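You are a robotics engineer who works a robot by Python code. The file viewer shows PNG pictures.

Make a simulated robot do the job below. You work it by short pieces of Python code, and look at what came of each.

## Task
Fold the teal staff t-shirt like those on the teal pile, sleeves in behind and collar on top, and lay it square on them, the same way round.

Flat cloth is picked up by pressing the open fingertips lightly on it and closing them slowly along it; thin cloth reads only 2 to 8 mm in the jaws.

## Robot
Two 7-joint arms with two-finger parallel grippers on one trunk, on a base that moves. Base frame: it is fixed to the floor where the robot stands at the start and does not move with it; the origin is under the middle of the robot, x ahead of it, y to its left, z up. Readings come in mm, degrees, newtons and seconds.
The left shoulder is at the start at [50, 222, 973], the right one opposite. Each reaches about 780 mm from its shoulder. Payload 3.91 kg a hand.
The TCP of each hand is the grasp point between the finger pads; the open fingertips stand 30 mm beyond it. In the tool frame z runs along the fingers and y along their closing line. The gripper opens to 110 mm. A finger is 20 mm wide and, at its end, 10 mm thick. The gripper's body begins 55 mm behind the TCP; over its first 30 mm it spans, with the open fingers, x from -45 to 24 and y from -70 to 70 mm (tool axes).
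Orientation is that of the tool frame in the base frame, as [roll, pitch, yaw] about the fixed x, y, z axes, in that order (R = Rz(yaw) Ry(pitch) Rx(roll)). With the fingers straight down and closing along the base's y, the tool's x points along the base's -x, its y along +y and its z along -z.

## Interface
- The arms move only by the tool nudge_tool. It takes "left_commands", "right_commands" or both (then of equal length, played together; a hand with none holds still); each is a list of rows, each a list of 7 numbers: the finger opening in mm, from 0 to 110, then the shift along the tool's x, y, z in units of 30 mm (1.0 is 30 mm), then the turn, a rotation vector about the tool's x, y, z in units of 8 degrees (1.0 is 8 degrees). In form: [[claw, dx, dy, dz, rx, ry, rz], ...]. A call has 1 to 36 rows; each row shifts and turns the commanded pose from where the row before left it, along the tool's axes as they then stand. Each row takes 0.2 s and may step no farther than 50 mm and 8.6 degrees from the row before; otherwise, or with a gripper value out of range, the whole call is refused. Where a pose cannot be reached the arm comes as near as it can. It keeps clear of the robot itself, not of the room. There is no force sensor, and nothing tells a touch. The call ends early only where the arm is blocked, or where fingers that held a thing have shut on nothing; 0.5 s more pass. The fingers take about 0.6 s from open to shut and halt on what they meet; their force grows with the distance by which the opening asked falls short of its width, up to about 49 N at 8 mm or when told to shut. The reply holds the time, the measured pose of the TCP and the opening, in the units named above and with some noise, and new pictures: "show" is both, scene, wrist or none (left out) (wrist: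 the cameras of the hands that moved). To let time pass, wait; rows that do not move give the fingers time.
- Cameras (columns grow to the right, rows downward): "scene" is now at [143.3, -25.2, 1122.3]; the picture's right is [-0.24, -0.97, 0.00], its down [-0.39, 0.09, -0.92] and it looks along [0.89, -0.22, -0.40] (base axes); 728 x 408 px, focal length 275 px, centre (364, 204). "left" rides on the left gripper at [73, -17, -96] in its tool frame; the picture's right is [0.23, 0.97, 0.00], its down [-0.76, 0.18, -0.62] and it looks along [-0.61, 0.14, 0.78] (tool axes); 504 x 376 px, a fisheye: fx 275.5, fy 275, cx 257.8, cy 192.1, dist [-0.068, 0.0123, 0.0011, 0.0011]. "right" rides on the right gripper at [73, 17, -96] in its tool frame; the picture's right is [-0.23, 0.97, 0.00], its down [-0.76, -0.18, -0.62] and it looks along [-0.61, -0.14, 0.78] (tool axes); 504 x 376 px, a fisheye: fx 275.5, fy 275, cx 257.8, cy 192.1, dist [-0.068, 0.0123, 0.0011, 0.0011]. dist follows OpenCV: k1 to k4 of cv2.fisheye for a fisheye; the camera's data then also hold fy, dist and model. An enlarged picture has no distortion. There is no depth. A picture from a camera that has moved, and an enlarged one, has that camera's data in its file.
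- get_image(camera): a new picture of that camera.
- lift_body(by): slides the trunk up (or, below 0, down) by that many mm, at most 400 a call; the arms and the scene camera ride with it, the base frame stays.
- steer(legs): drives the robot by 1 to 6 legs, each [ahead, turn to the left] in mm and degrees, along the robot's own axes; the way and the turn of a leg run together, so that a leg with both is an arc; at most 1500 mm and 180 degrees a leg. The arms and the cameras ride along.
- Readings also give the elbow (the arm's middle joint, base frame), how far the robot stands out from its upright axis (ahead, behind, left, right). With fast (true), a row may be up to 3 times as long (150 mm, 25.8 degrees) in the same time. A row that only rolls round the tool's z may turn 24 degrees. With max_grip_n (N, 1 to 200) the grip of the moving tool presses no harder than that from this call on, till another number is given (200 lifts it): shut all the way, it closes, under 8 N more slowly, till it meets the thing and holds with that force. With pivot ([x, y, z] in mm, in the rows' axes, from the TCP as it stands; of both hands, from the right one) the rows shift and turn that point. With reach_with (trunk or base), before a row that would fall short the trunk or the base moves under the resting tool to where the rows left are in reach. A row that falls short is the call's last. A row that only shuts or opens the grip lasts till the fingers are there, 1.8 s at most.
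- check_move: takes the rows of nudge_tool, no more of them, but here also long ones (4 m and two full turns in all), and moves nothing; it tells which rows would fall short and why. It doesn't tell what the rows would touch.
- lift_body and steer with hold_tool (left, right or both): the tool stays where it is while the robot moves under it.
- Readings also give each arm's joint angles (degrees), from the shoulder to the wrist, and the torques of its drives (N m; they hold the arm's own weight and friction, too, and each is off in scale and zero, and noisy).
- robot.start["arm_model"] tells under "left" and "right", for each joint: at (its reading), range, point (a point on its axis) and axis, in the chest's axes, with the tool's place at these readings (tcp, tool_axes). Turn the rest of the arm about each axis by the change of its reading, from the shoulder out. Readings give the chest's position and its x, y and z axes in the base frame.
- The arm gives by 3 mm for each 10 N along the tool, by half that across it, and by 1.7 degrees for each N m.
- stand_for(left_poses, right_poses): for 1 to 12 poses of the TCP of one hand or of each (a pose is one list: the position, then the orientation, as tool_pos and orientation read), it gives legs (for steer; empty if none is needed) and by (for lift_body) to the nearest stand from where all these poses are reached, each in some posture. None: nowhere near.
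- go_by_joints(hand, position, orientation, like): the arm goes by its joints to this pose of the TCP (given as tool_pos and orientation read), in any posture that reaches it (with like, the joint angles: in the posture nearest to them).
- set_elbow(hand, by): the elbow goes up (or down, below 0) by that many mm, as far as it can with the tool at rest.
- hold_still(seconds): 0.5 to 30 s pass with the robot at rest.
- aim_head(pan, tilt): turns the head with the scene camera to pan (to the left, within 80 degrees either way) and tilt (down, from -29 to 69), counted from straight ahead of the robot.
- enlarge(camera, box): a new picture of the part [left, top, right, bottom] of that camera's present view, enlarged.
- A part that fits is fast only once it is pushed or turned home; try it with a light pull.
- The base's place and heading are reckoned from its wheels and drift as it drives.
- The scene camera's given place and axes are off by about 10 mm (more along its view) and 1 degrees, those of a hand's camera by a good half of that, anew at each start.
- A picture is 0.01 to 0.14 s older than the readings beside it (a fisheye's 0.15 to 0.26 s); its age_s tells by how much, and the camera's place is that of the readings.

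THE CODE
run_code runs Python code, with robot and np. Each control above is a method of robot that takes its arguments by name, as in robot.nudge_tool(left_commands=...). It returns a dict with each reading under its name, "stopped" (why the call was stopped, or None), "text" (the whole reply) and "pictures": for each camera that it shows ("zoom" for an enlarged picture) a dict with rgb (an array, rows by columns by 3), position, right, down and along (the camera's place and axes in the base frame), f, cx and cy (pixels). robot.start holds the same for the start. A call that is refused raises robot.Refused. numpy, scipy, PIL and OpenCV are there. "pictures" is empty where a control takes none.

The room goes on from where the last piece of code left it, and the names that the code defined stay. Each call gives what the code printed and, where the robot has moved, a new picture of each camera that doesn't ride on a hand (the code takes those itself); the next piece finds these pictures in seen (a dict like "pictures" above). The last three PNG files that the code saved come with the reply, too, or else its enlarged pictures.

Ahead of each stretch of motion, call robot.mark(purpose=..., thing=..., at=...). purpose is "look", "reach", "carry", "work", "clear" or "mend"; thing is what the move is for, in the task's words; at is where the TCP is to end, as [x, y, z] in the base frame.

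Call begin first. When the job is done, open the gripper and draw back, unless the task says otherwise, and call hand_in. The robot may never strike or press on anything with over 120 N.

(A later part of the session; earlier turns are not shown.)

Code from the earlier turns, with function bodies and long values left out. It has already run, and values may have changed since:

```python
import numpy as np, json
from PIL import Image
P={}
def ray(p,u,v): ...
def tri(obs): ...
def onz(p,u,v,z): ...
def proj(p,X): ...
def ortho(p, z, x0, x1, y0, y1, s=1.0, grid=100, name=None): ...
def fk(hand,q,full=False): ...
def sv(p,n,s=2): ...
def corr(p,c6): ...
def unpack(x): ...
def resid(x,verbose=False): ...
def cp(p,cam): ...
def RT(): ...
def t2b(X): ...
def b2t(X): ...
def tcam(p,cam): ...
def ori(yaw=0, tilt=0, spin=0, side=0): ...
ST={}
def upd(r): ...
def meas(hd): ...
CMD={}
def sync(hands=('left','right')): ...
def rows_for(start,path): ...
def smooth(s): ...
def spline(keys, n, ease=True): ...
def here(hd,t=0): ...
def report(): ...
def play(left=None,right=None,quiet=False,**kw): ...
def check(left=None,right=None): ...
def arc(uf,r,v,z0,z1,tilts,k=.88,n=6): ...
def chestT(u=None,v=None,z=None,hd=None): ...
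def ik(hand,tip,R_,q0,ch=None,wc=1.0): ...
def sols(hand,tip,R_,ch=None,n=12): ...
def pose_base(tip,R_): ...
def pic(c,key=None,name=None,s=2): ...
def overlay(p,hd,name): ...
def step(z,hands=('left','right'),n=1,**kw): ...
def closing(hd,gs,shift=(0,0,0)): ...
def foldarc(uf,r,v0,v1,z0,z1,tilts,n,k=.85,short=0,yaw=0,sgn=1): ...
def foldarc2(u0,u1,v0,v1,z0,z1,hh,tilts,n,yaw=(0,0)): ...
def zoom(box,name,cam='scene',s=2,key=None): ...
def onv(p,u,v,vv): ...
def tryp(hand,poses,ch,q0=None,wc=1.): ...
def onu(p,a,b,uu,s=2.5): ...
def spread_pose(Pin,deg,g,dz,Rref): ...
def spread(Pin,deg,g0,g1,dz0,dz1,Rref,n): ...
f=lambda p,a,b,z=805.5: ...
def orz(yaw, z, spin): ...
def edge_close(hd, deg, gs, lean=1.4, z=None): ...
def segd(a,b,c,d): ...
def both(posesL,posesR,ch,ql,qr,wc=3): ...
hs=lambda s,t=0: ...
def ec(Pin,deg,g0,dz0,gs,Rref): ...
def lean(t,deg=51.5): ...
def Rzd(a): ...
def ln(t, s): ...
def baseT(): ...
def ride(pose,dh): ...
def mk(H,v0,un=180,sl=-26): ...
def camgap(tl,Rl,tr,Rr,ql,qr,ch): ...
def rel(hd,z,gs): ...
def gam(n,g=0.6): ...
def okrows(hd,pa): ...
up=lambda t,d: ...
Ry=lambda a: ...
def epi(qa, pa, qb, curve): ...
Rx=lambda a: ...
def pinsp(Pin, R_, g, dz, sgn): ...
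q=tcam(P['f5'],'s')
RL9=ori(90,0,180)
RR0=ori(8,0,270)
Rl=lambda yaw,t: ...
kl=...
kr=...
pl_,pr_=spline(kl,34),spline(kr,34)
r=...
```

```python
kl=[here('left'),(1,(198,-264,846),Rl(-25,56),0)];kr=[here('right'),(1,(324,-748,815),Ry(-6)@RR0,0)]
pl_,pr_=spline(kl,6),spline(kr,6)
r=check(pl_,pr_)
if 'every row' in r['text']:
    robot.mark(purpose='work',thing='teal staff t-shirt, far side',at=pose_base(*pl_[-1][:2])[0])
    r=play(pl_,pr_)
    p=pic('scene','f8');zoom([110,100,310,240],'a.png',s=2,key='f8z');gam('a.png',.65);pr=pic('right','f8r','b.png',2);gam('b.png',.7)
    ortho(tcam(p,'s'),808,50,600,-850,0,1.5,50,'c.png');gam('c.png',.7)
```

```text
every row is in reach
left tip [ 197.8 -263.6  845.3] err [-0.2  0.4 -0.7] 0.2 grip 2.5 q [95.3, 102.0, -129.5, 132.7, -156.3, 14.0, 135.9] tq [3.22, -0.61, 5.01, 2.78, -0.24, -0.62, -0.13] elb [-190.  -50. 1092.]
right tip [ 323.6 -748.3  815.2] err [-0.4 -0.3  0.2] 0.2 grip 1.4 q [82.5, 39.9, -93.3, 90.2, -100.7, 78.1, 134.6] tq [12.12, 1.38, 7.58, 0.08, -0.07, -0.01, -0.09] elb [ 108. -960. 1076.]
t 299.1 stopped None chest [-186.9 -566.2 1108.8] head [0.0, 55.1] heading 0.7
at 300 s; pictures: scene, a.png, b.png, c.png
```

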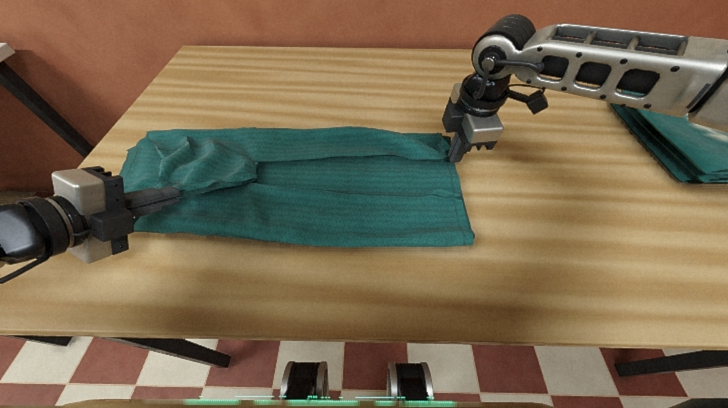

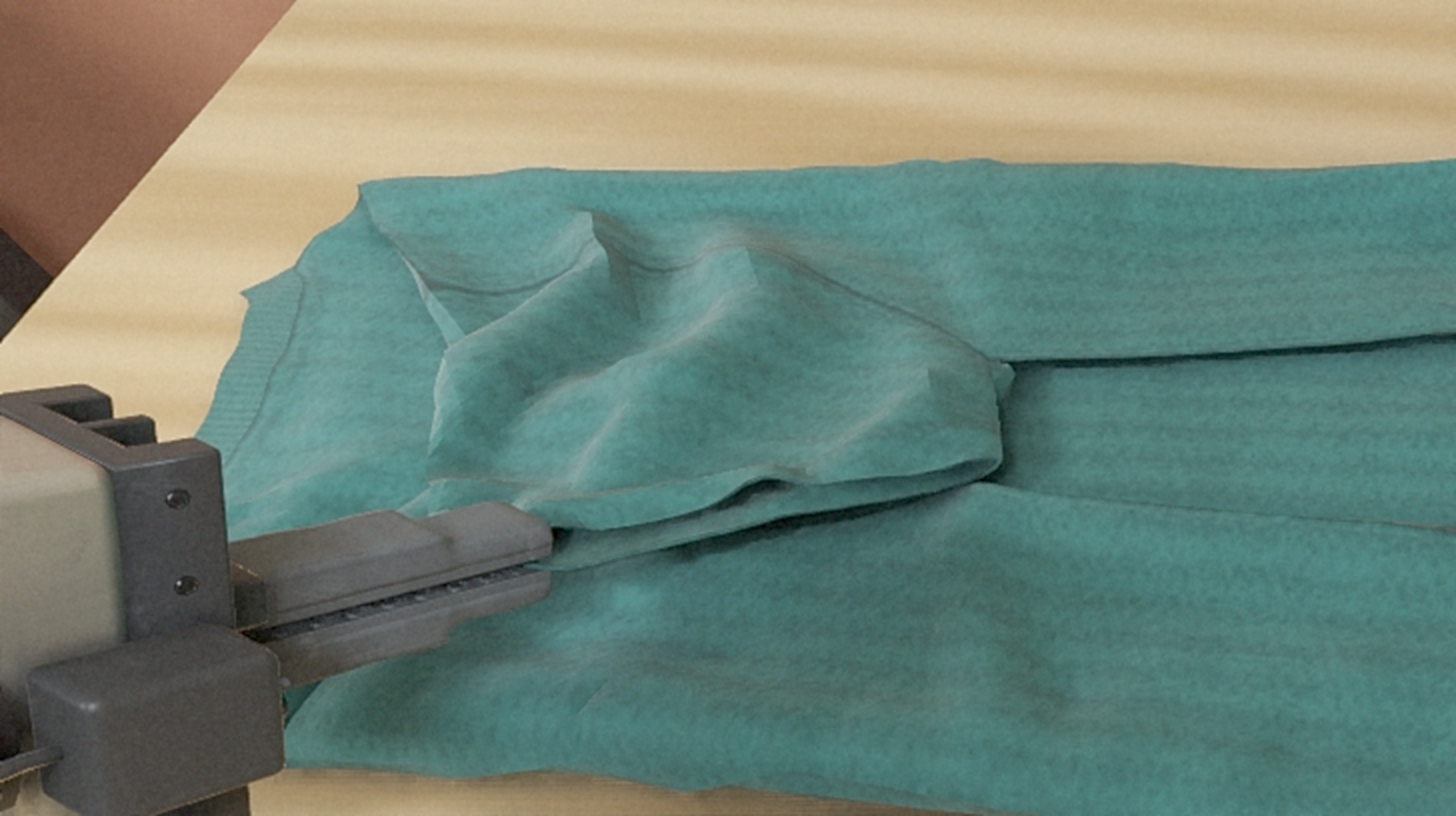

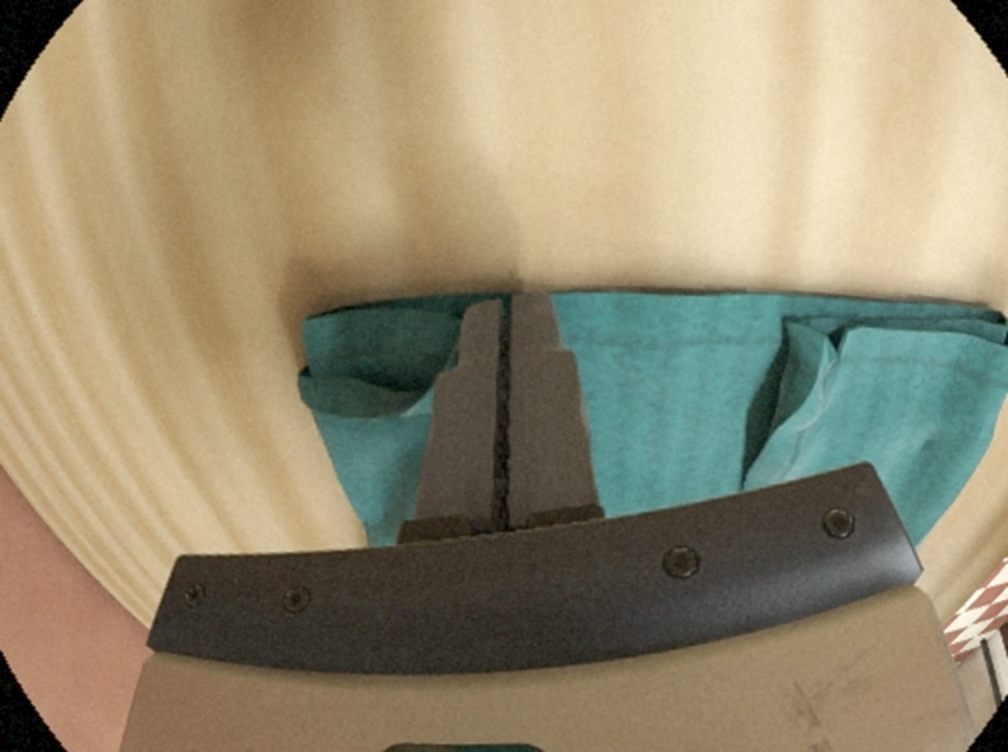

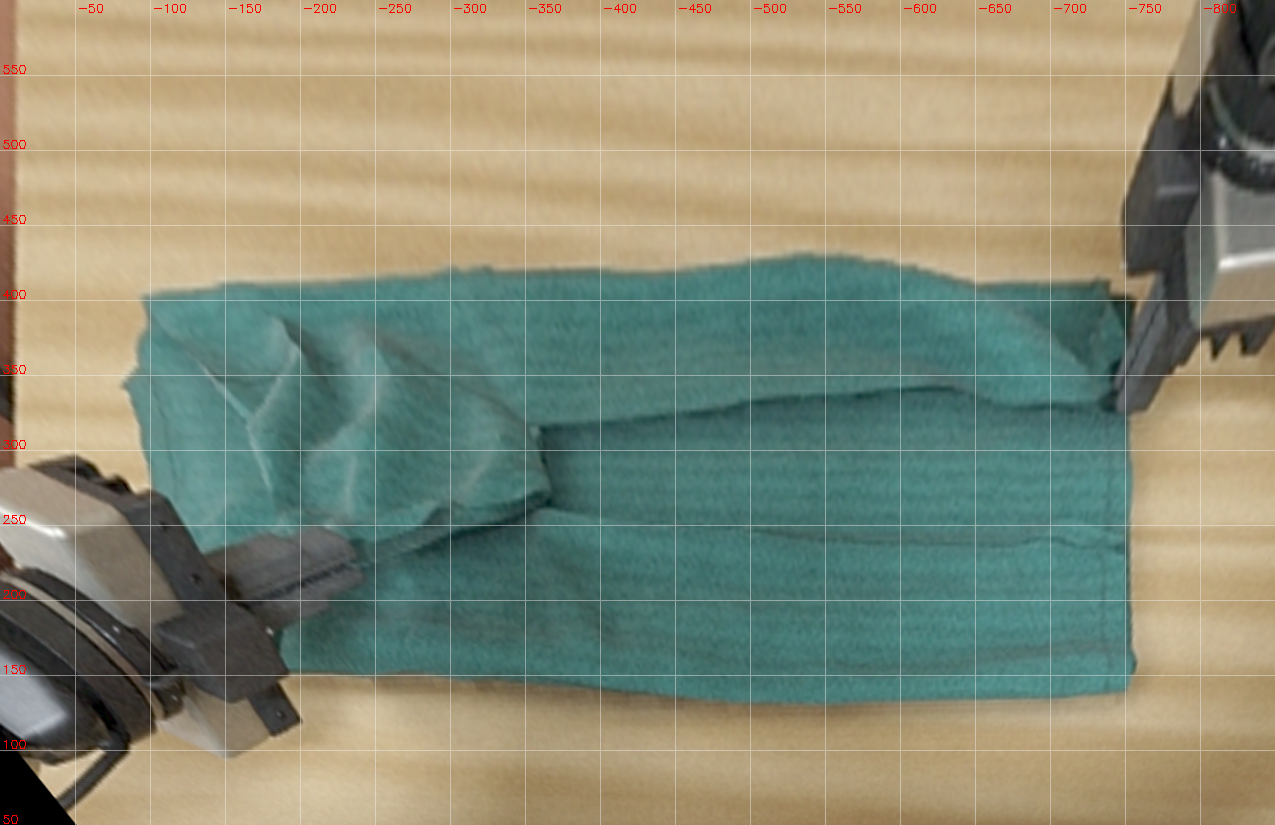

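```python
pL,RL_=CMD['left'];pR,RR_=CMD['right']
pl_=[(pL,RL_,12),(pL+[0,0,2],RL_,22),(pL-8*RL_[:,2]+[0,0,4],RL_,26)];pr_=[(pR,RR_,12),(pR,RR_,22),(pR+[0,0,5],RR_,26)]
kl=[(0,)+pl_[-1],(.35,pL-35*RL_[:,2]+[0,10,25],Rl(-25,48),26),(1,(200,-150,960),ori(40,12,180),34)]
kr=[(0,)+pr_[-1],(.4,pR+[5,5,50],RR_,26),(1,(360,-680,930),ori(0,0,270),26)]
pl_+=spline(kl,13);pr_+=spline(kr,13)
print(okrows('left',pl_),okrows('right',pr_))
r=check(pl_,pr_)
if 'every row' in r['text'] and okrows('left',pl_)[1]<8.6:
    robot.mark(purpose='clear',thing='teal staff t-shirt',at=pose_base(*pl_[-1][:2])[0])
    r=play(pl_,pr_)
    if r['stopped']: sync()
    p=pic('scene','g1');zoom([70,100,500,270],'a.png',s=2,key='g1z');gam('a.png',.65);pr=pic('right','g1r');pl=pic('left','g1l')
    ortho(tcam(pr,'r'),808,50,500,-850,-350,2,50,'b.png');gam('b.png',.7)
    ortho(tcam(pl,'l'),812,50,500,-500,0,2,50,'c.png');gam('c.png',.7)
```

```text
(np.float64(16.8), np.float64(7.8)) (np.float64(15.1), np.float64(1.6))
every row is in reach
left tip [ 199.4 -150.   959.5] err [-0.6 -0.  -0.5] 0.3 grip 34.6 q [74.5, 81.8, -60.0, 114.3, -97.7, 100.1, 69.4] tq [6.99, 2.65, 5.85, 0.45, -0.35, -0.16, -0.02] elb [ -84.  -51. 1102.]
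right tip [ 359.3 -679.7  930.4] err [-0.7  0.3  0.4] 0.3 grip 26.3 q [93.1, 21.9, -87.0, 68.1, -88.6, 95.1, 137.3] tq [14.66, 0.32, 7.09, -0.09, 0.04, -0.02, -0.05] elb [ 151. -877. 1125.]
t 303.6 stopped None chest [-187.  -566.3 1108.7] head [0.0, 55.1] heading 0.7
at 304 s; pictures: scene, a.png, b.png, c.png
```

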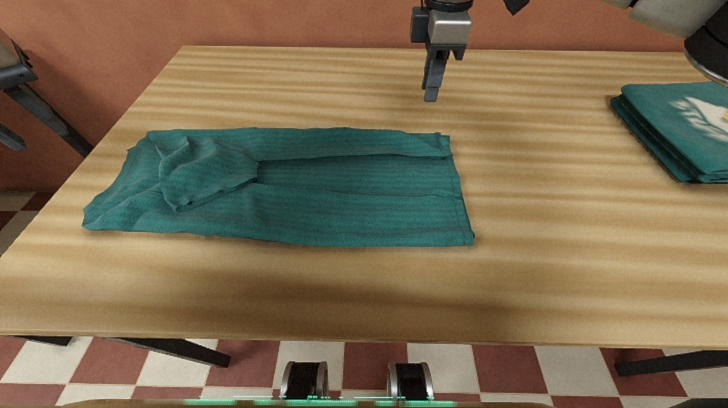

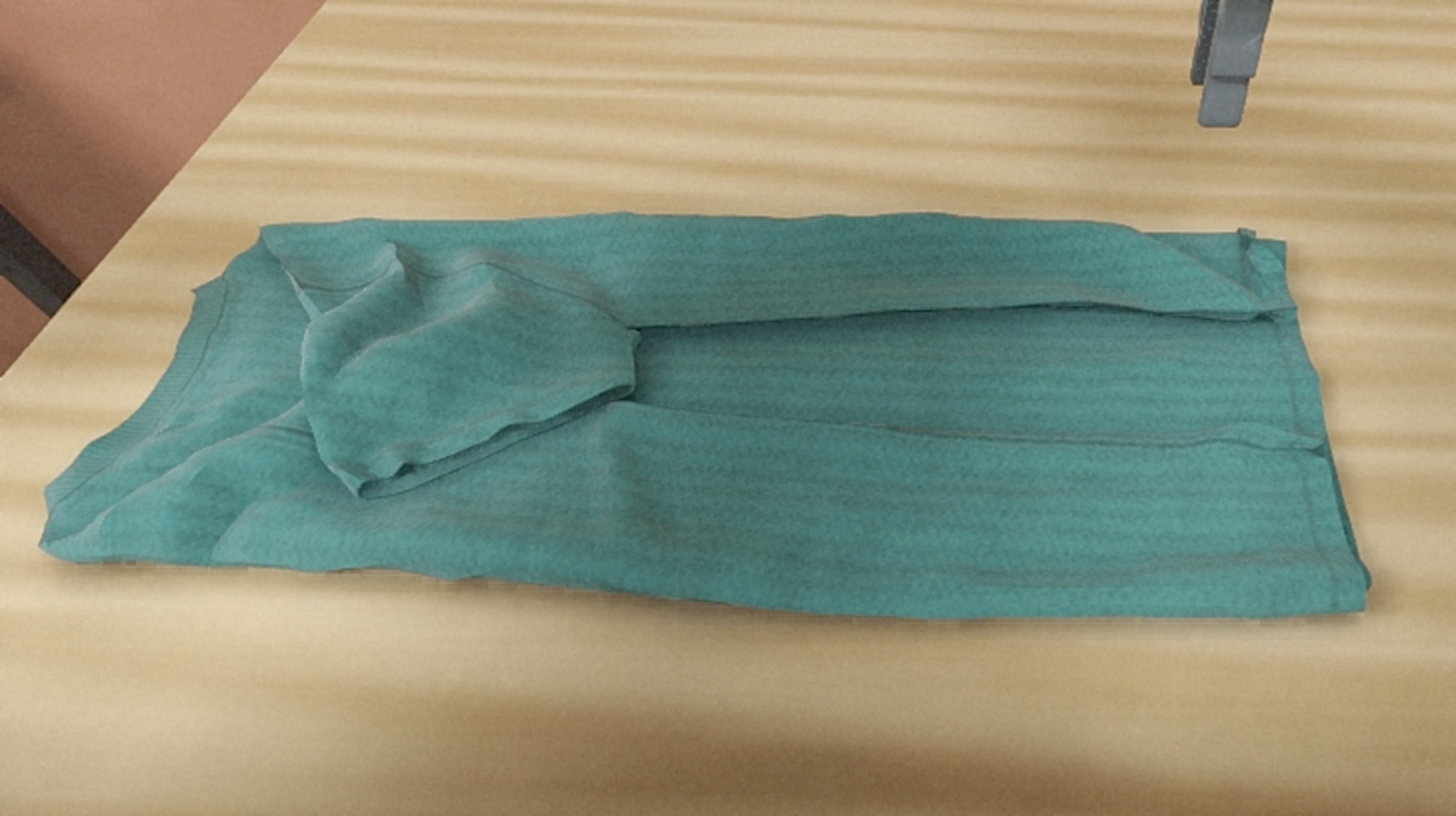

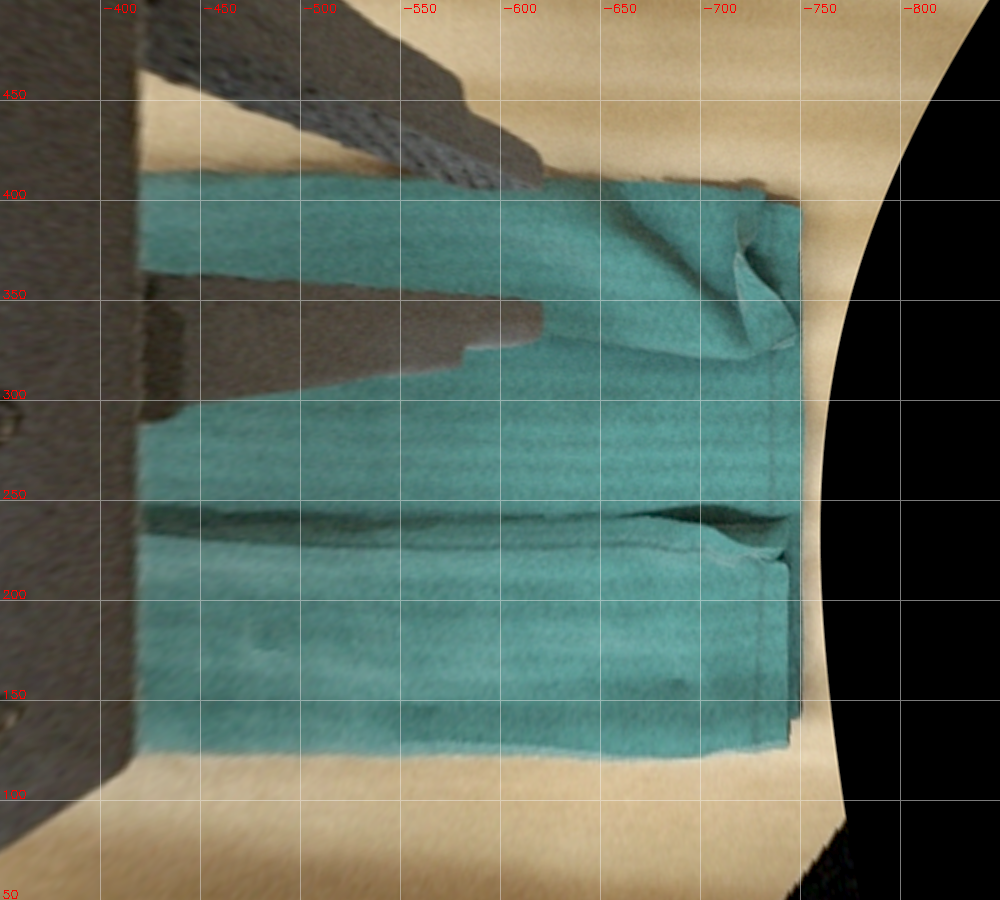

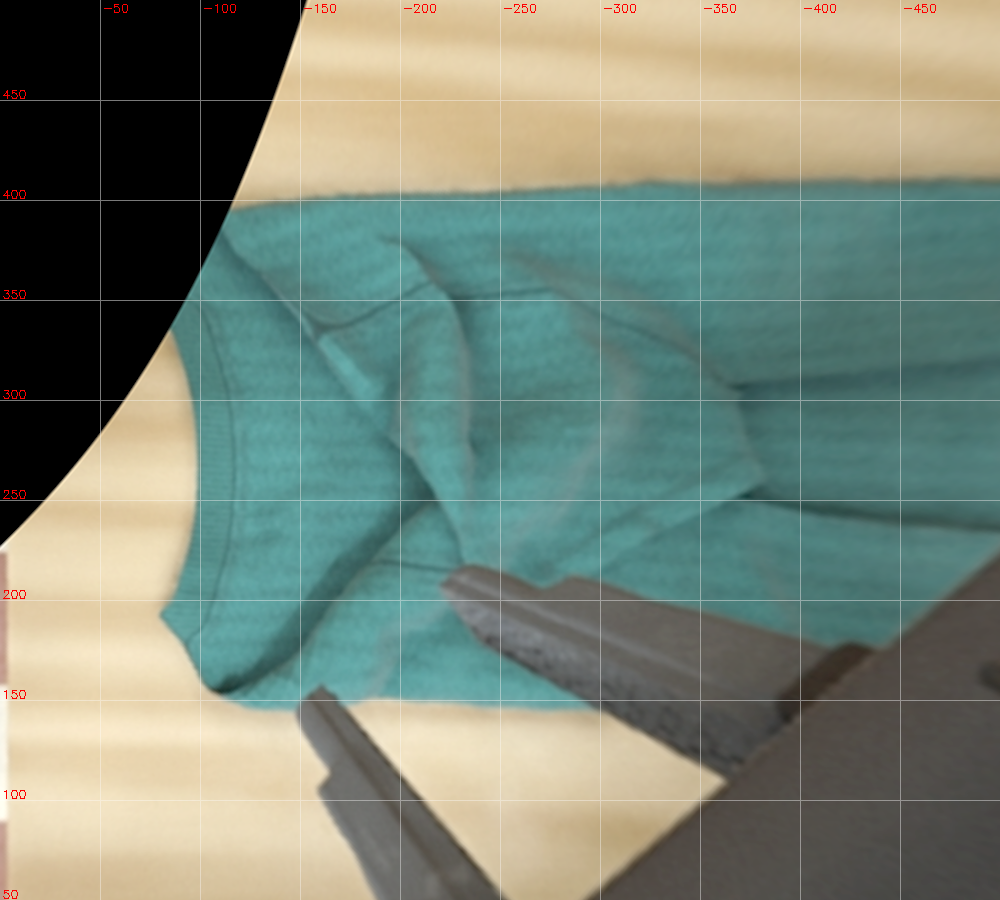

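```python
RS=ori(0,0,180)
kl=[here('left'),(1,(168,-135,935),RS,44)];kr=[here('right'),(1,(385,-420,945),RS,44)]
pl_,pr_=spline(kl,15),spline(kr,15)
print(okrows('left',pl_),okrows('right',pr_))
r=check(pl_,pr_)
ql,qr=both([pl_[-1][:2]],[pr_[-1][:2]],chestT(),np.array(ST['left_joint angles']),np.array(ST['right_joint angles']))
for H,b in[(30,(-187,-566)),(62,(-187,-566)),(62,(-163,-520))]:
    ql,qr=both([pl_[-1][:2]],[pr_[-1][:2]],(np.array([b[0],b[1],1108]),H),ql,qr)
ql,qr=both([((160,-115,803),RS)],[((381,-115,803),RS)],(np.array([-163,-520,1108]),62),ql,qr)
ql,qr=both([((160,-115,803),RS)],[((381,-115,803),RS)],(np.array([-163,-520,1060]),62),ql,qr)
```

```text
(np.float64(3.4), np.float64(3.5)) (np.float64(21.8), np.float64(7.5))
right hand would fall short: row 10, 11, 12, 13, 14, 15 (row 10: joint 2 at its end (1 is at the shoulder); short by 3.0 mm and 1.0 degrees; no clear posture reaches the last pose from here; it does with the base 200.0 mm ahead and 0.0 to the left; it does with the tool turned by [24.0, -18.0, 0.0] degrees about the base axes; with reach_with the robot looks for a place from which the rows are in reach)
[ 168. -135.  935.] L [ 87.  86. -78. 108. -87.  99.  22.] 0.0 16 | R [ 96. -23. -90.  22. -86.  85.  46.] 37.7 0 gap 361 wl [361. 426.  46.] el [ 91. 518.   2.]
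[ 168. -135.  935.] L [ 104.   35. -103.   79.  -78.   87.   13.] 0.0 28 | R [ 103.   22. -103.   61.  -76.   89.   67.] 0.0 26 gap 358 wl [523. 196.  47.] el [299. 377.  57.]
[ 168. -135.  935.] L [ 95. -23. -90.  21. -86.  91. -18.] 11.9 0 | R [100.  80. -91.  99. -87.  99.  81.] 0.0 16 gap 361 wl [ 534. -100.   46.] el [315.  87.  25.]
[ 168. -135.  935.] L [ 99. -15. -97.  44. -77.  90.  -3.] 0.1 8 | R [ 73.  89. -62. 110. -86. 101.  83.] 0.1 14 gap 358 wl [ 495. -111.   47.] el [329. 124.  43.]
[ 160 -115  803] L [ 82. -15. -95.  40. -93.  82.  -7.] 0.1 8 | R [ 82.  23. -92.  33. -90.  81.  72.] 0.0 31 gap 205 wl [509. -95. -85.] el [329. 127. -43.]
[ 160 -115  803] L [ 88. -13. -96.  43. -87.  85.  -5.] 0.1 10 | R [ 88.  25. -95.  37. -87.  85.  74.] 0.0 30 gap 208 wl [509. -95. -37.] el [335. 134. -12.]
at 304 s; pictures: scene
```

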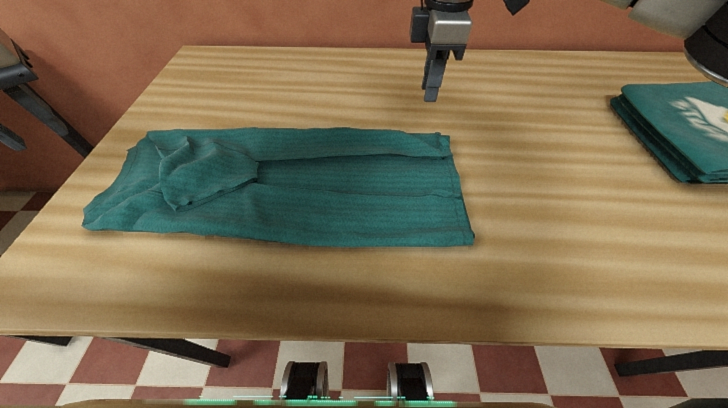

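```python
b0,h0=baseT();c0=chestT()[0]
H1=58.;legs=[[0,47.],[45,H1-h0-47]]
hm=np.radians(h0+47+(H1-h0-47)/2);b1=c0[:2]+45*np.array([np.cos(hm),np.sin(hm)]);print(b1)
Q=Rzd(h0-H1);F=np.array([378,-128,915.]);F0=Q@(F-[b1[0],b1[1],0])+[c0[0],c0[1],0];print(F0)
kl=[here('left'),(1,(162,-128,915),RS,44)];kr=[here('right'),(1,F0,Q@RS,44)]
pl_,pr_=spline(kl,8),spline(kr,8)
print(okrows('left',pl_),okrows('right',pr_))
r=check(pl_,pr_)
ql,qr=both([((160,-115,802),RS)],[((381,-115,802),RS)],(np.array([b1[0],b1[1],1108]),H1),ql,qr)
if 'every row' in r['text'] and okrows('left',pl_)[1]<8.6:
    robot.mark(purpose='reach',thing='teal staff t-shirt, shoulders',at=pose_base(F,RS)[0])
    r=play(pl_,pr_,quiet=True)
    r=upd(robot.steer(legs=[[float(a) for a in l] for l in legs],hold_tool='left'));sync();report();print(baseT())
    pl=pic('left','h1l');pr=pic('right','h1r');p=pic('scene','h1')
    ortho(tcam(pl,'l'),808,100,300,-250,-30,4,25,'a.png');gam('a.png',.7)
    ortho(tcam(pr,'r'),808,270,470,-250,-30,4,25,'b.png');gam('b.png',.7)
```

```text
[-159.78807312 -530.4680176 ]
[ 442.18067645 -801.63461487  915.        ]
(np.float64(9.5), np.float64(6.4)) (np.float64(22.8), np.float64(5.0))
every row is in reach
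[ 160 -115  802] L [ 83.  -6. -97.  48. -92.  81.  -3.] 0.1 17 | R [ 81.   6. -88.   9. -93.  80.  61.] 5.7 7 gap 186 wl [522. -51. -86.] el [341. 169. -40.]
left tip [ 164.6 -130.4  914.3] err [0. 0. 0.] 0.0 grip 43.6 q [84.7, 5.2, -72.4, 53.3, -104.5, 100.4, -1.4] tq [15.85, -0.44, 4.67, 1.89, -0.07, -0.06, -0.04] elb [-119. -155. 1087.]
right tip [ 416.9 -273.8  914.8] err [0. 0. 0.] 0.0 grip 43.6 q [92.2, 16.3, -88.2, 28.9, -91.1, 93.2, 70.4] tq [16.21, 0.43, 3.57, 0.05, -0.05, 0.06, -0.11] elb [ 256. -511. 1120.]
t 314.6 stopped stopped in leg 2: the robot was blocked (the scanner: something stands in the base's way); the commanded pose is now the measured one chest [-186.9 -566.3 1108.7] head [0.0, 55.1] heading 47.2
(array([-186.7168477 , -562.12859634]), np.float64(47.183804101242096))
at 315 s; pictures: scene, a.png, b.png
```

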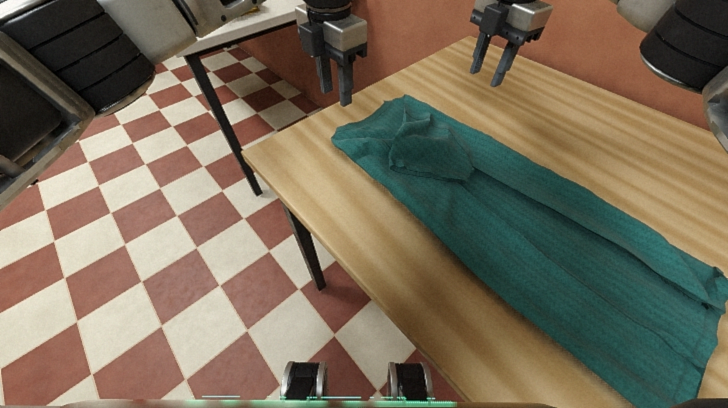

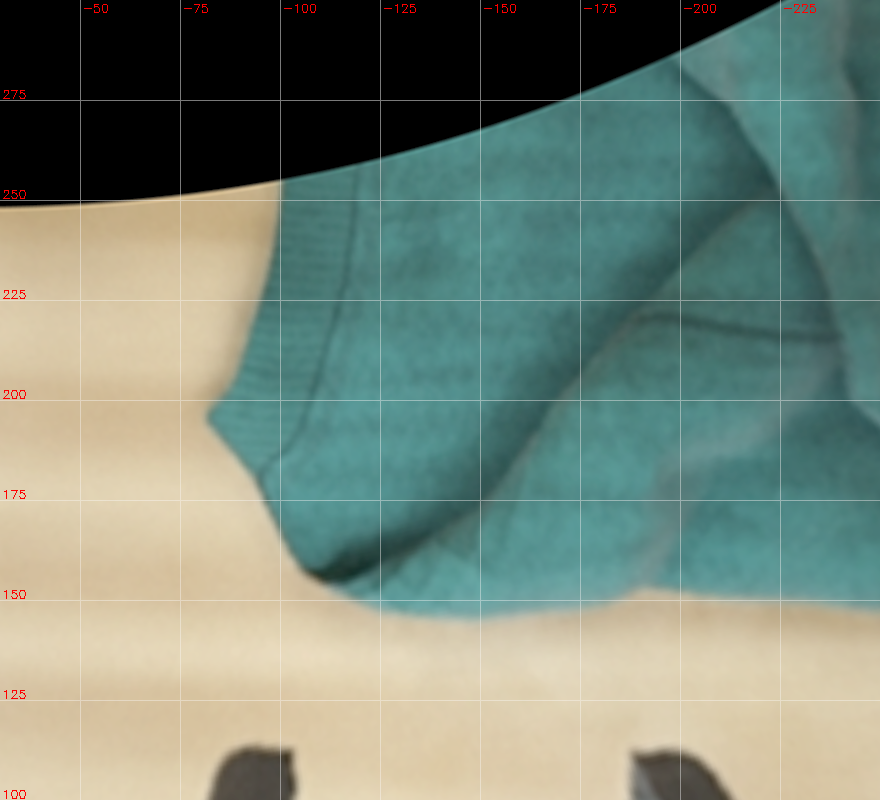

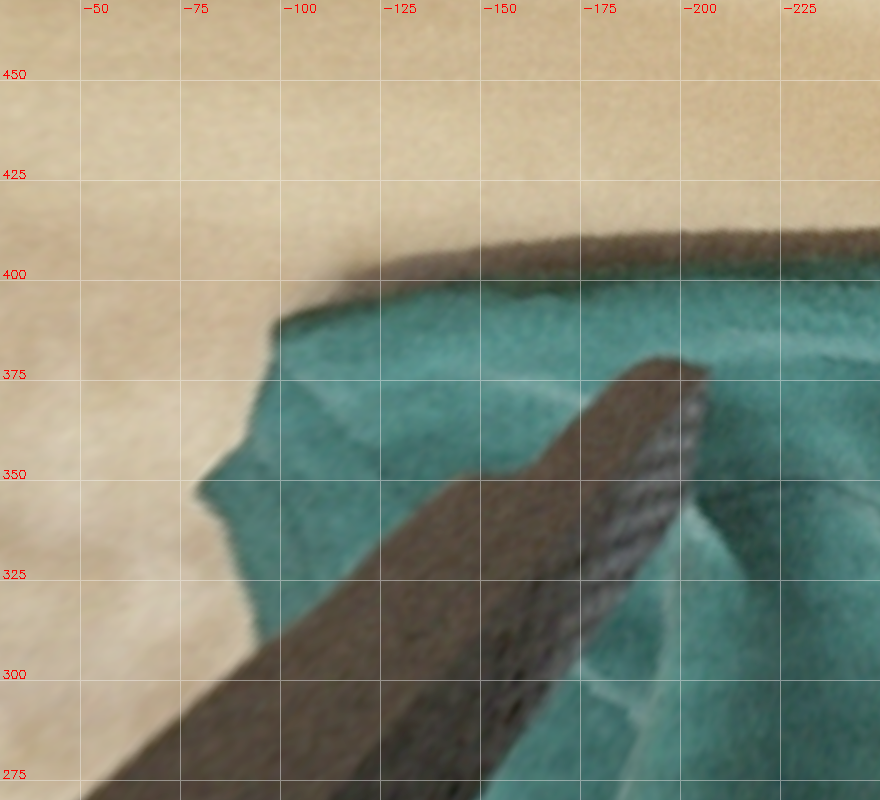

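```python
c0=chestT()[0]
qL=np.array(ST['left_joint angles']);qR=np.array(ST['right_joint angles'])
for H in(60,64,68):
  for tl_,tr_ in[(15,28),(20,35)]:
    print(H,tl_,tr_,end=' ');both([((163,-118,805),ori(0,tl_,180))],[((387,-115,807),ori(0,tr_,180))],(c0,H),qL,qR)
print('mid fold')
for H in(64,40,20,10,0):
  for v,z in[(-280,1060),(-330,1100),(-400,1100)]:
    print(H,end=' ');both([((163,v,z),ln(22,0))],[((387,v,z),ln(32,15))],(c0,H),qL,qR)
```

```text
60 15 28 [ 163 -118  805] L [ 80.  -4. -91.  47. -94.  68.  -9.] 0.0 19 | R [  80.    3.  -99.   14. -112.   71.   79.] 0.9 12 gap 157 wl [535. -30. -91.] el [341. 181. -52.]
60 20 35 [ 163 -118  805] L [ 79.   1. -91.  54. -96.  63.  -7.] 0.0 24 | R [  81.    6. -103.   25. -117.   72.   89.] 0.1 23 gap 152 wl [526. -14. -97.] el [342. 206. -58.]
64 15 28 [ 163 -118  805] L [ 79. -13. -91.  37. -94.  68. -15.] 0.1 10 | R [  82.   17. -101.   34. -112.   74.   88.] 0.0 32 gap 165 wl [531. -67. -91.] el [331. 138. -53.]
64 20 35 [ 163 -118  805] L [ 79.  -7. -90.  46. -95.  63. -12.] 0.1 16 | R [  82.   17. -104.   39. -118.   75.   96.] 0.0 37 gap 154 wl [523. -50. -97.] el [337. 167. -58.]
68 15 28 [ 163 -118  805] L [ 79. -23. -89.  22. -92.  68. -24.] 0.8 0 | R [  83.   26. -101.   45. -113.   76.   94.] 0.0 39 gap 168 wl [ 524. -103.  -91.] el [311.  87. -51.]
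68 20 35 [ 163 -118  805] L [ 78. -15. -90.  36. -93.  64. -18.] 0.1 8 | R [  83.   26. -105.   49. -119.   76.  101.] 0.0 39 gap 154 wl [518. -87. -97.] el [326. 125. -58.]
mid fold
64 [ 163 -280 1060] L [115.  -7. -90.  74. -72.  73.  18.] 0.0 16 | R [ 118.   62. -100.  102. -108.   95.   99.] 0.0 20 gap 177 wl [ 375. -115.  155.] el [315. 166. 125.]
64 [ 163 -330 1100] L [123. -11. -88.  73. -66.  75.  23.] 0.1 12 | R [ 125.   69.  -98.  107. -105.  102.   95.] 0.0 13 gap 177 wl [ 330. -137.  195.] el [292. 147. 158.]
64 [ 163 -400 1100] L [128. -16. -86.  76. -64.  73.  31.] 0.1 7 | R [ 120.   81.  -85.  117. -105.  108.   91.] 0.1 7 gap 177 wl [ 267. -167.  195.] el [270. 120. 174.]
40 [ 163 -280 1060] L [116.  23. -92.  99. -78.  77.  37.] 0.0 38 | R [ 113.   24. -101.   76. -101.   81.   92.] 0.0 34 gap 177 wl [389.  47. 155.] el [303. 321. 124.]
40 [ 163 -330 1100] L [123.  17. -90.  96. -72.  79.  42.] 0.0 36 | R [ 119.   32. -101.   84.  -98.   85.   91.] 0.0 30 gap 177 wl [357.   9. 195.] el [295. 288. 157.]
40 [ 163 -400 1100] L [125.   8. -88.  96. -71.  78.  51.] 0.0 31 | R [121.  45. -99.  98. -98.  87.  91.] 0.0 28 gap 177 wl [312. -45. 195.] el [293. 243. 172.]
20 [ 163 -280 1060] L [119.  50. -92. 117. -80.  84.  49.] 0.0 27 | R [108. -10. -94.  42. -99.  76.  74.] 0.1 13 gap 176 wl [349. 178. 155.] el [232. 436. 101.]
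20 [ 163 -330 1100] L [126.  40. -92. 113. -74.  86.  54.] 0.0 29 | R [114.   1. -95.  56. -95.  78.  77.] 0.0 24 gap 177 wl [332. 131. 195.] el [244. 400. 141.]
20 [ 163 -400 1100] L [128.  29. -91. 112. -72.  84.  65.] 0.0 31 | R [116.  16. -96.  75. -94.  78.  81.] 0.0 37 gap 177 wl [308.  65. 195.] el [263. 348. 166.]
10 [ 163 -280 1060] L [121.  63. -90. 125. -80.  91.  53.] 0.0 19 | R [ 106.  -23.  -90.   32. -100.   70.   67.] 16.3 0 gap 172 wl [313. 236. 155.] el [180. 479.  77.]
10 [ 163 -330 1100] L [129.  53. -91. 121. -74.  92.  60.] 0.0 23 | R [112. -18. -91.  34. -93.  76.  64.] 0.2 5 gap 170 wl [304. 186. 195.] el [204. 447. 122.]
10 [ 163 -400 1100] L [130.  40. -92. 120. -72.  88.  71.] 0.0 24 | R [114.   0. -93.  61. -93.  76.  73.] 0.0 23 gap 175 wl [292. 117. 195.] el [235. 397. 156.]
0 [ 163 -280 1060] L [119.  78. -83. 132. -79.  99.  55.] 0.1 12 | R [ 106.  -23.  -90.   44. -101.   60.   71.] 53.6 0 gap 178 wl [268. 286. 155.] el [122. 509.  43.]
0 [ 163 -330 1100] L [131.  65. -89. 128. -72.  99.  64.] 0.0 16 | R [112. -23. -90.  38. -93.  67.  64.] 27.4 0 gap 170 wl [267. 236. 195.] el [158. 484.  94.]
0 [ 163 -400 1100] L [133.  51. -91. 127. -70.  94.  76.] 0.0 17 | R [113. -16. -91.  43. -90.  74.  62.] 0.1 7 gap 168 wl [267. 166. 195.] el [199. 441. 138.]
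at 315 s; pictures: none, as the robot has not moved
```

```python
RA=ori(0,12,180);RB=ori(0,27,180)
robot.mark(purpose='reach',thing='teal staff t-shirt, shoulders',at=pose_base((165,-119,850),RA)[0])
r=upd(robot.steer(legs=[[0,float(63.5-baseT()[1])]]));sync();print(r['stopped'],baseT())
if not r['stopped']:
    kl=[here('left'),(.65,(148,-112,885),RA,44),(1,(165,-119,850),RA,44)];kr=[here('right'),(.65,(372,-113,878),RB,40),(1,(386,-112,850),RB,40)]
    pl_,pr_=spline(kl,10),spline(kr,10)
    print(okrows('left',pl_),okrows('right',pr_))
    r=check(pl_+[(np.array([165,-119,802.]),RA,44)],pr_+[(np.array([386,-112,804.]),RB,40)])
    if 'every row' in r['text']:
        r=play(pl_,pr_)
        if r['stopped']: sync()
        pl=pic('left','h2l');pr=pic('right','h2r')
        overlay(pl,'left','a.png');overlay(pr,'right','b.png');gam('a.png',.7);gam('b.png',.7)
        im=np.hstack([ortho(tcam(pl,'l'),806,110,250,-200,-60,4,25),ortho(tcam(pr,'r'),806,300,440,-200,-60,4,25)]);Image.fromarray(im).save('c.png');gam('c.png',.7)
```

```text
None (array([-183.94777038, -567.13381469]), np.float64(62.78380410124209))
(np.float64(26.4), np.float64(3.8)) (np.float64(11.5), np.float64(5.3))
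every row is in reach
left tip [ 165.1 -118.9  849.5] err [ 0.1  0.1 -0.5] 0.2 grip 43.6 q [79.8, -15.0, -75.0, 34.3, -107.0, 80.0, -16.0] tq [14.82, -1.41, 3.34, 2.48, -0.05, -0.29, -0.07] elb [-152. -215. 1064.]
right tip [ 386.4 -111.9  849.9] err [ 0.4  0.1 -0.1] 0.2 grip 40.3 q [86.8, 16.4, -100.8, 34.4, -109.3, 77.6, 86.0] tq [16.09, 0.46, 3.54, -0.72, -0.54, -0.07, -0.12] elb [ 223. -391. 1089.]
t 318.6 stopped None chest [-186.9 -566.2 1108.8] head [0.0, 55.1] heading 62.8
at 319 s; pictures: scene, a.png, b.png, c.png
```

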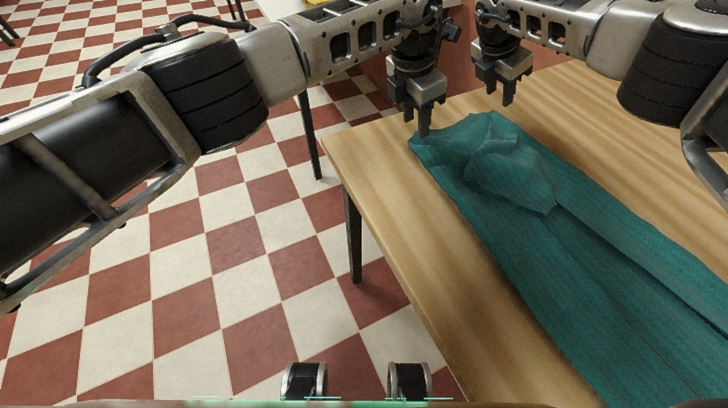

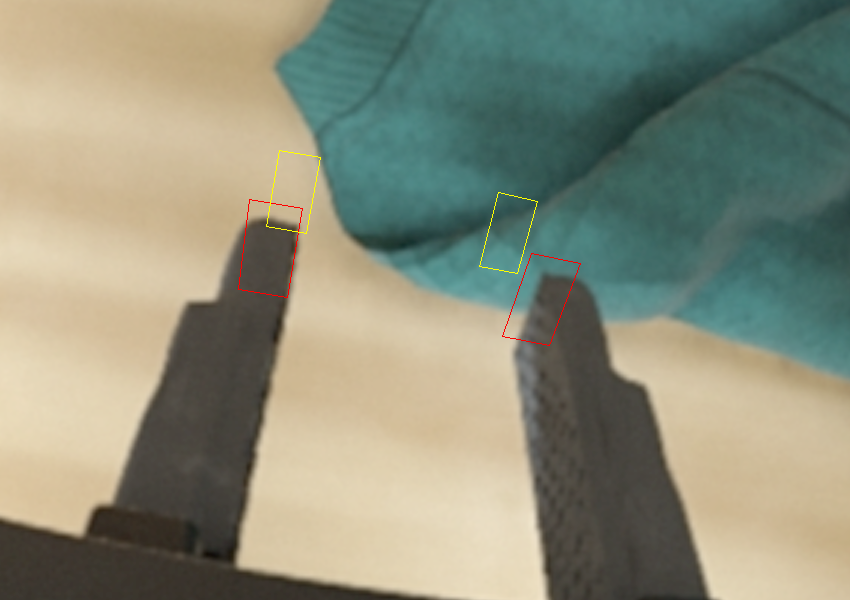

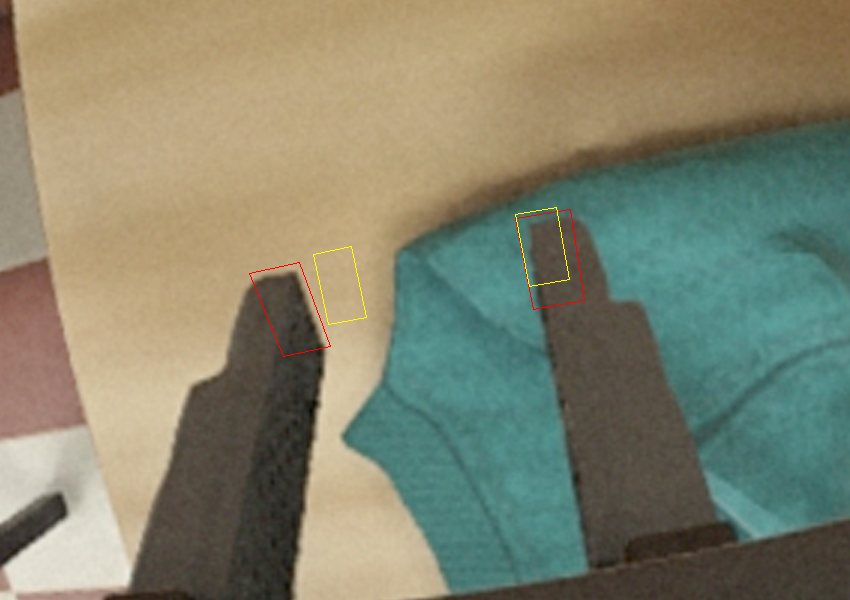

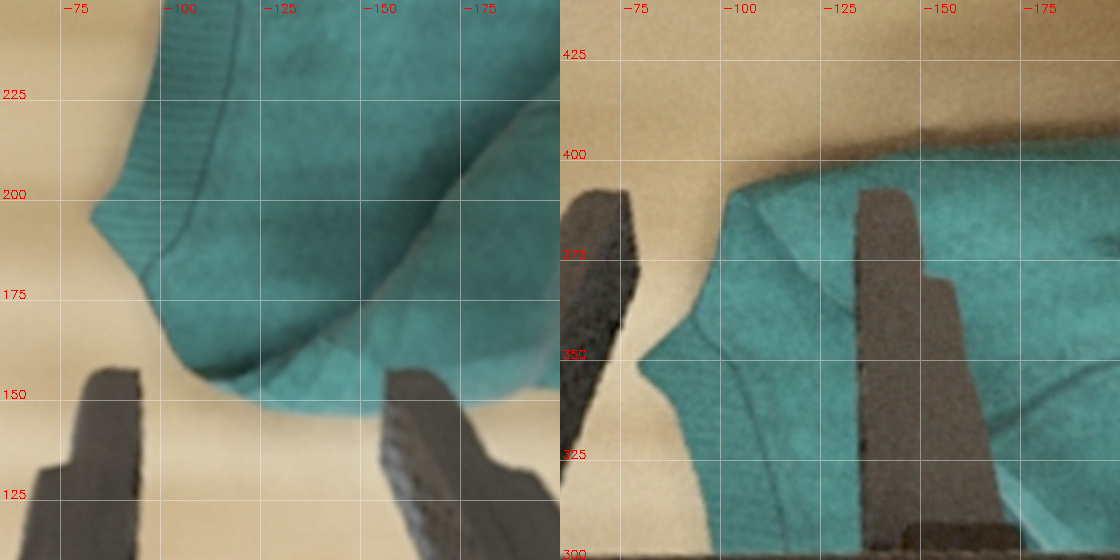

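```python
PinL=np.array([167,-147,804.6]);PinR=np.array([384,-142,806.6])
tl=pinsp(PinL,RA,44,-2.2,-1);tr=pinsp(PinR,RB,40,-2.2,-1);print(tl[0],tr[0])
pl_=spline([here('left'),(.6,)+up(tl,16),(1,)+tl],7);pr_=spline([here('right'),(.6,)+up(tr,16),(1,)+tr],7)
robot.mark(purpose='reach',thing='teal staff t-shirt, shoulders',at=pose_base(*tl[:2])[0])
r=play(pl_,pr_)
pl=pic('left','h3l');pr=pic('right','h3r')
overlay(pl,'left','a.png');overlay(pr,'right','b.png');gam('a.png',.7);gam('b.png',.7)
zoom([390,85,530,175],'c.png',s=1.8);gam('c.png')
```

```text
[ 167.         -120.02241671  803.5       ] [ 384.         -117.02421172  805.5       ]
left tip [ 166.8 -120.2  805.5] err [-0.2 -0.2  2. ] 0.2 grip 43.6 q [76.4, -19.4, -75.0, 22.9, -106.0, 75.2, -22.9] tq [12.63, -1.65, 1.76, 1.63, -0.16, -0.1, -0.12] elb [-139. -235. 1050.]
right tip [ 383.8 -117.2  807.5] err [-0.2 -0.1  2. ] 0.4 grip 40.3 q [82.0, 12.0, -101.5, 26.2, -109.6, 74.8, 83.5] tq [13.96, 0.3, 2.48, -0.85, -0.12, 0.07, -0.12] elb [ 203. -379. 1064.]
t 320.4 stopped None chest [-187.5 -566.8 1109. ] head [0.0, 55.1] heading 62.8
at 320 s; pictures: scene, a.png, b.png, c.png
```

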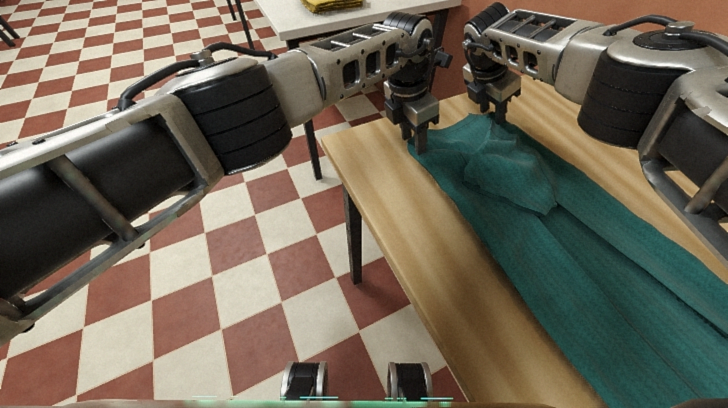

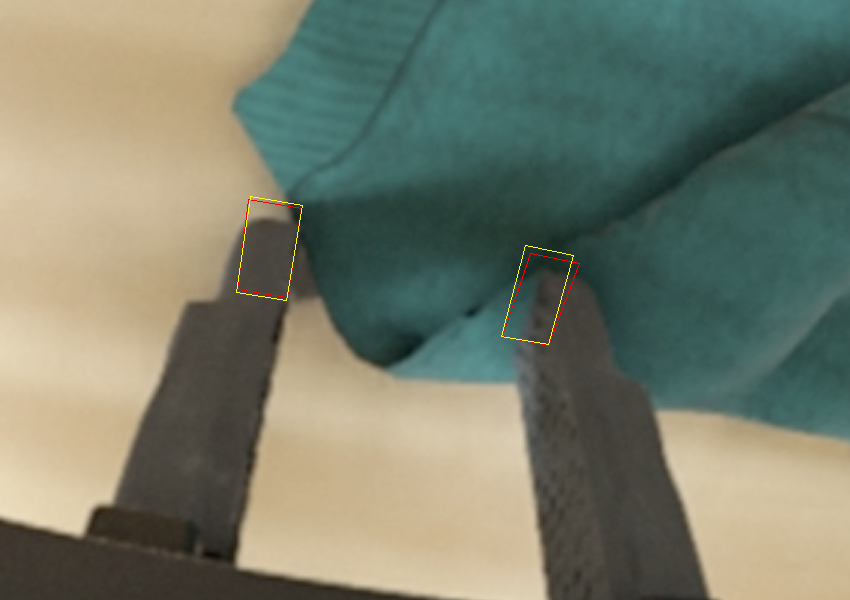

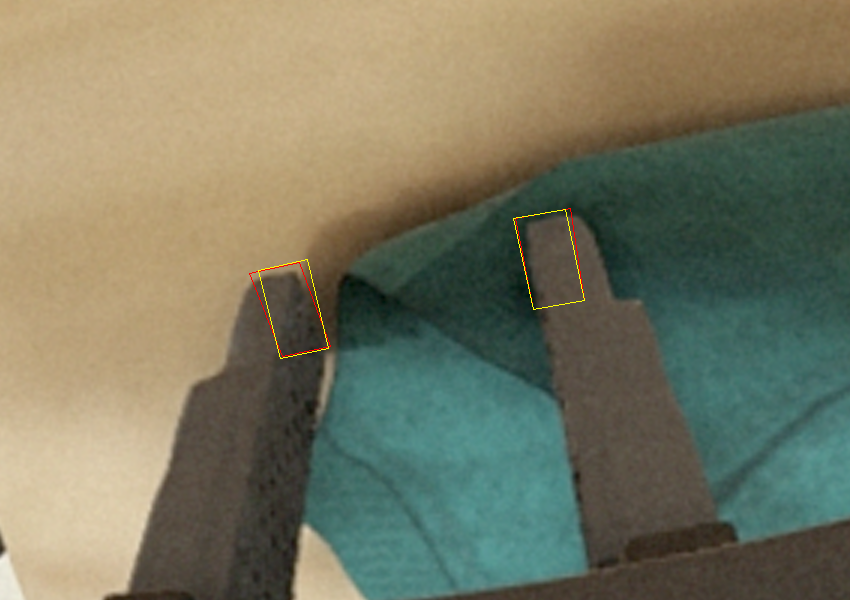

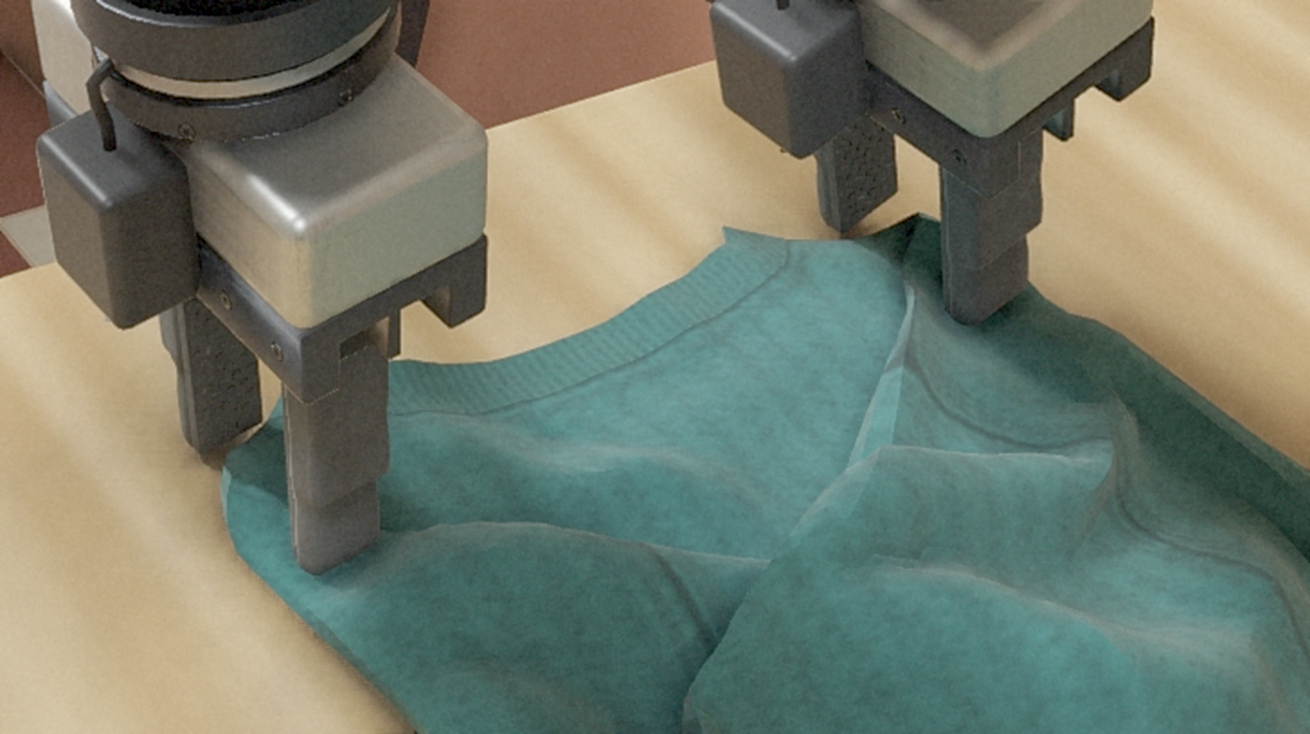

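```python
PinL[2]=805.0;PinR[2]=807.0
def pc(Pin,R_,g0,dz0,gs,sgn=-1):
    out=[]
    for g in gs:
        ge=max(g,6);t,Rn,_=pinsp(Pin,R_,ge,dz0*(ge+10)/(g0+10),sgn);out.append((t,Rn,g))
    return out
pl_=pc(PinL,RA,44,-3.4,[44,39,34,29,24,20,16,12,8,0,0]);pr_=pc(PinR,RB,40,-3.4,[40,36,32,28,24,20,16,12,8,0,0])
robot.mark(purpose='reach',thing='teal staff t-shirt, shoulders',at=pose_base(*pl_[-1][:2])[0])
r=play(pl_,pr_)
pl_=spline([here('left'),(1,CMD['left'][0]+[0,-10,50],RA,0)],4);pr_=spline([here('right'),(1,CMD['right'][0]+[0,-10,50],RB,0)],4)
robot.mark(purpose='work',thing='teal staff t-shirt, half fold',at=pose_base(*pl_[-1][:2])[0])
r=play(pl_,pr_)
pl=pic('left','h4l');pr=pic('right','h4r')
overlay(pl,'left','a.png');overlay(pr,'right','b.png');gam('a.png',.7);gam('b.png',.7)
zoom([380,60,580,220],'c.png',s=1.8);gam('c.png')
```

```text
left tip [ 167.2 -138.6  806.6] err [0.2 0.5 2.1] 0.4 grip 3.2 q [75.2, -16.5, -75.6, 31.7, -106.4, 76.6, -17.2] tq [12.5, -1.5, 2.54, 2.32, 0.14, 0.08, -0.02] elb [-149. -225. 1042.]
right tip [ 383.1 -132.5  808.1] err [-0.9  1.5  1.6] 0.5 grip 5.0 q [83.0, 17.0, -102.4, 35.9, -110.3, 77.3, 87.3] tq [14.42, 1.96, 2.87, -0.82, -0.33, 0.42, -0.08] elb [ 225. -394. 1069.]
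t 322.8 stopped None chest [-187.3 -566.5 1108.8] head [0.0, 55.1] heading 62.8
left tip [ 166.6 -148.7  854.3] err [-0.4  0.3 -0.2] 0.3 grip 3.2 q [79.0, -12.6, -76.4, 44.7, -107.5, 81.5, -7.7] tq [14.78, -1.32, 4.07, 1.85, -0.08, -0.11, 0.02] elb [-161. -208. 1059.]
right tip [ 383.8 -143.7  856.6] err [-0.2  0.3  0.1] 0.2 grip 4.7 q [89.1, 26.8, -101.4, 53.4, -111.0, 80.8, 94.0] tq [15.14, 0.37, 5.57, -1.08, -0.7, 0.12, -0.15] elb [ 261. -428. 1100.]
t 324.1 stopped None chest [-186.9 -566.2 1108.7] head [0.0, 55.1] heading 62.8
at 324 s; pictures: scene, a.png, b.png, c.png
```

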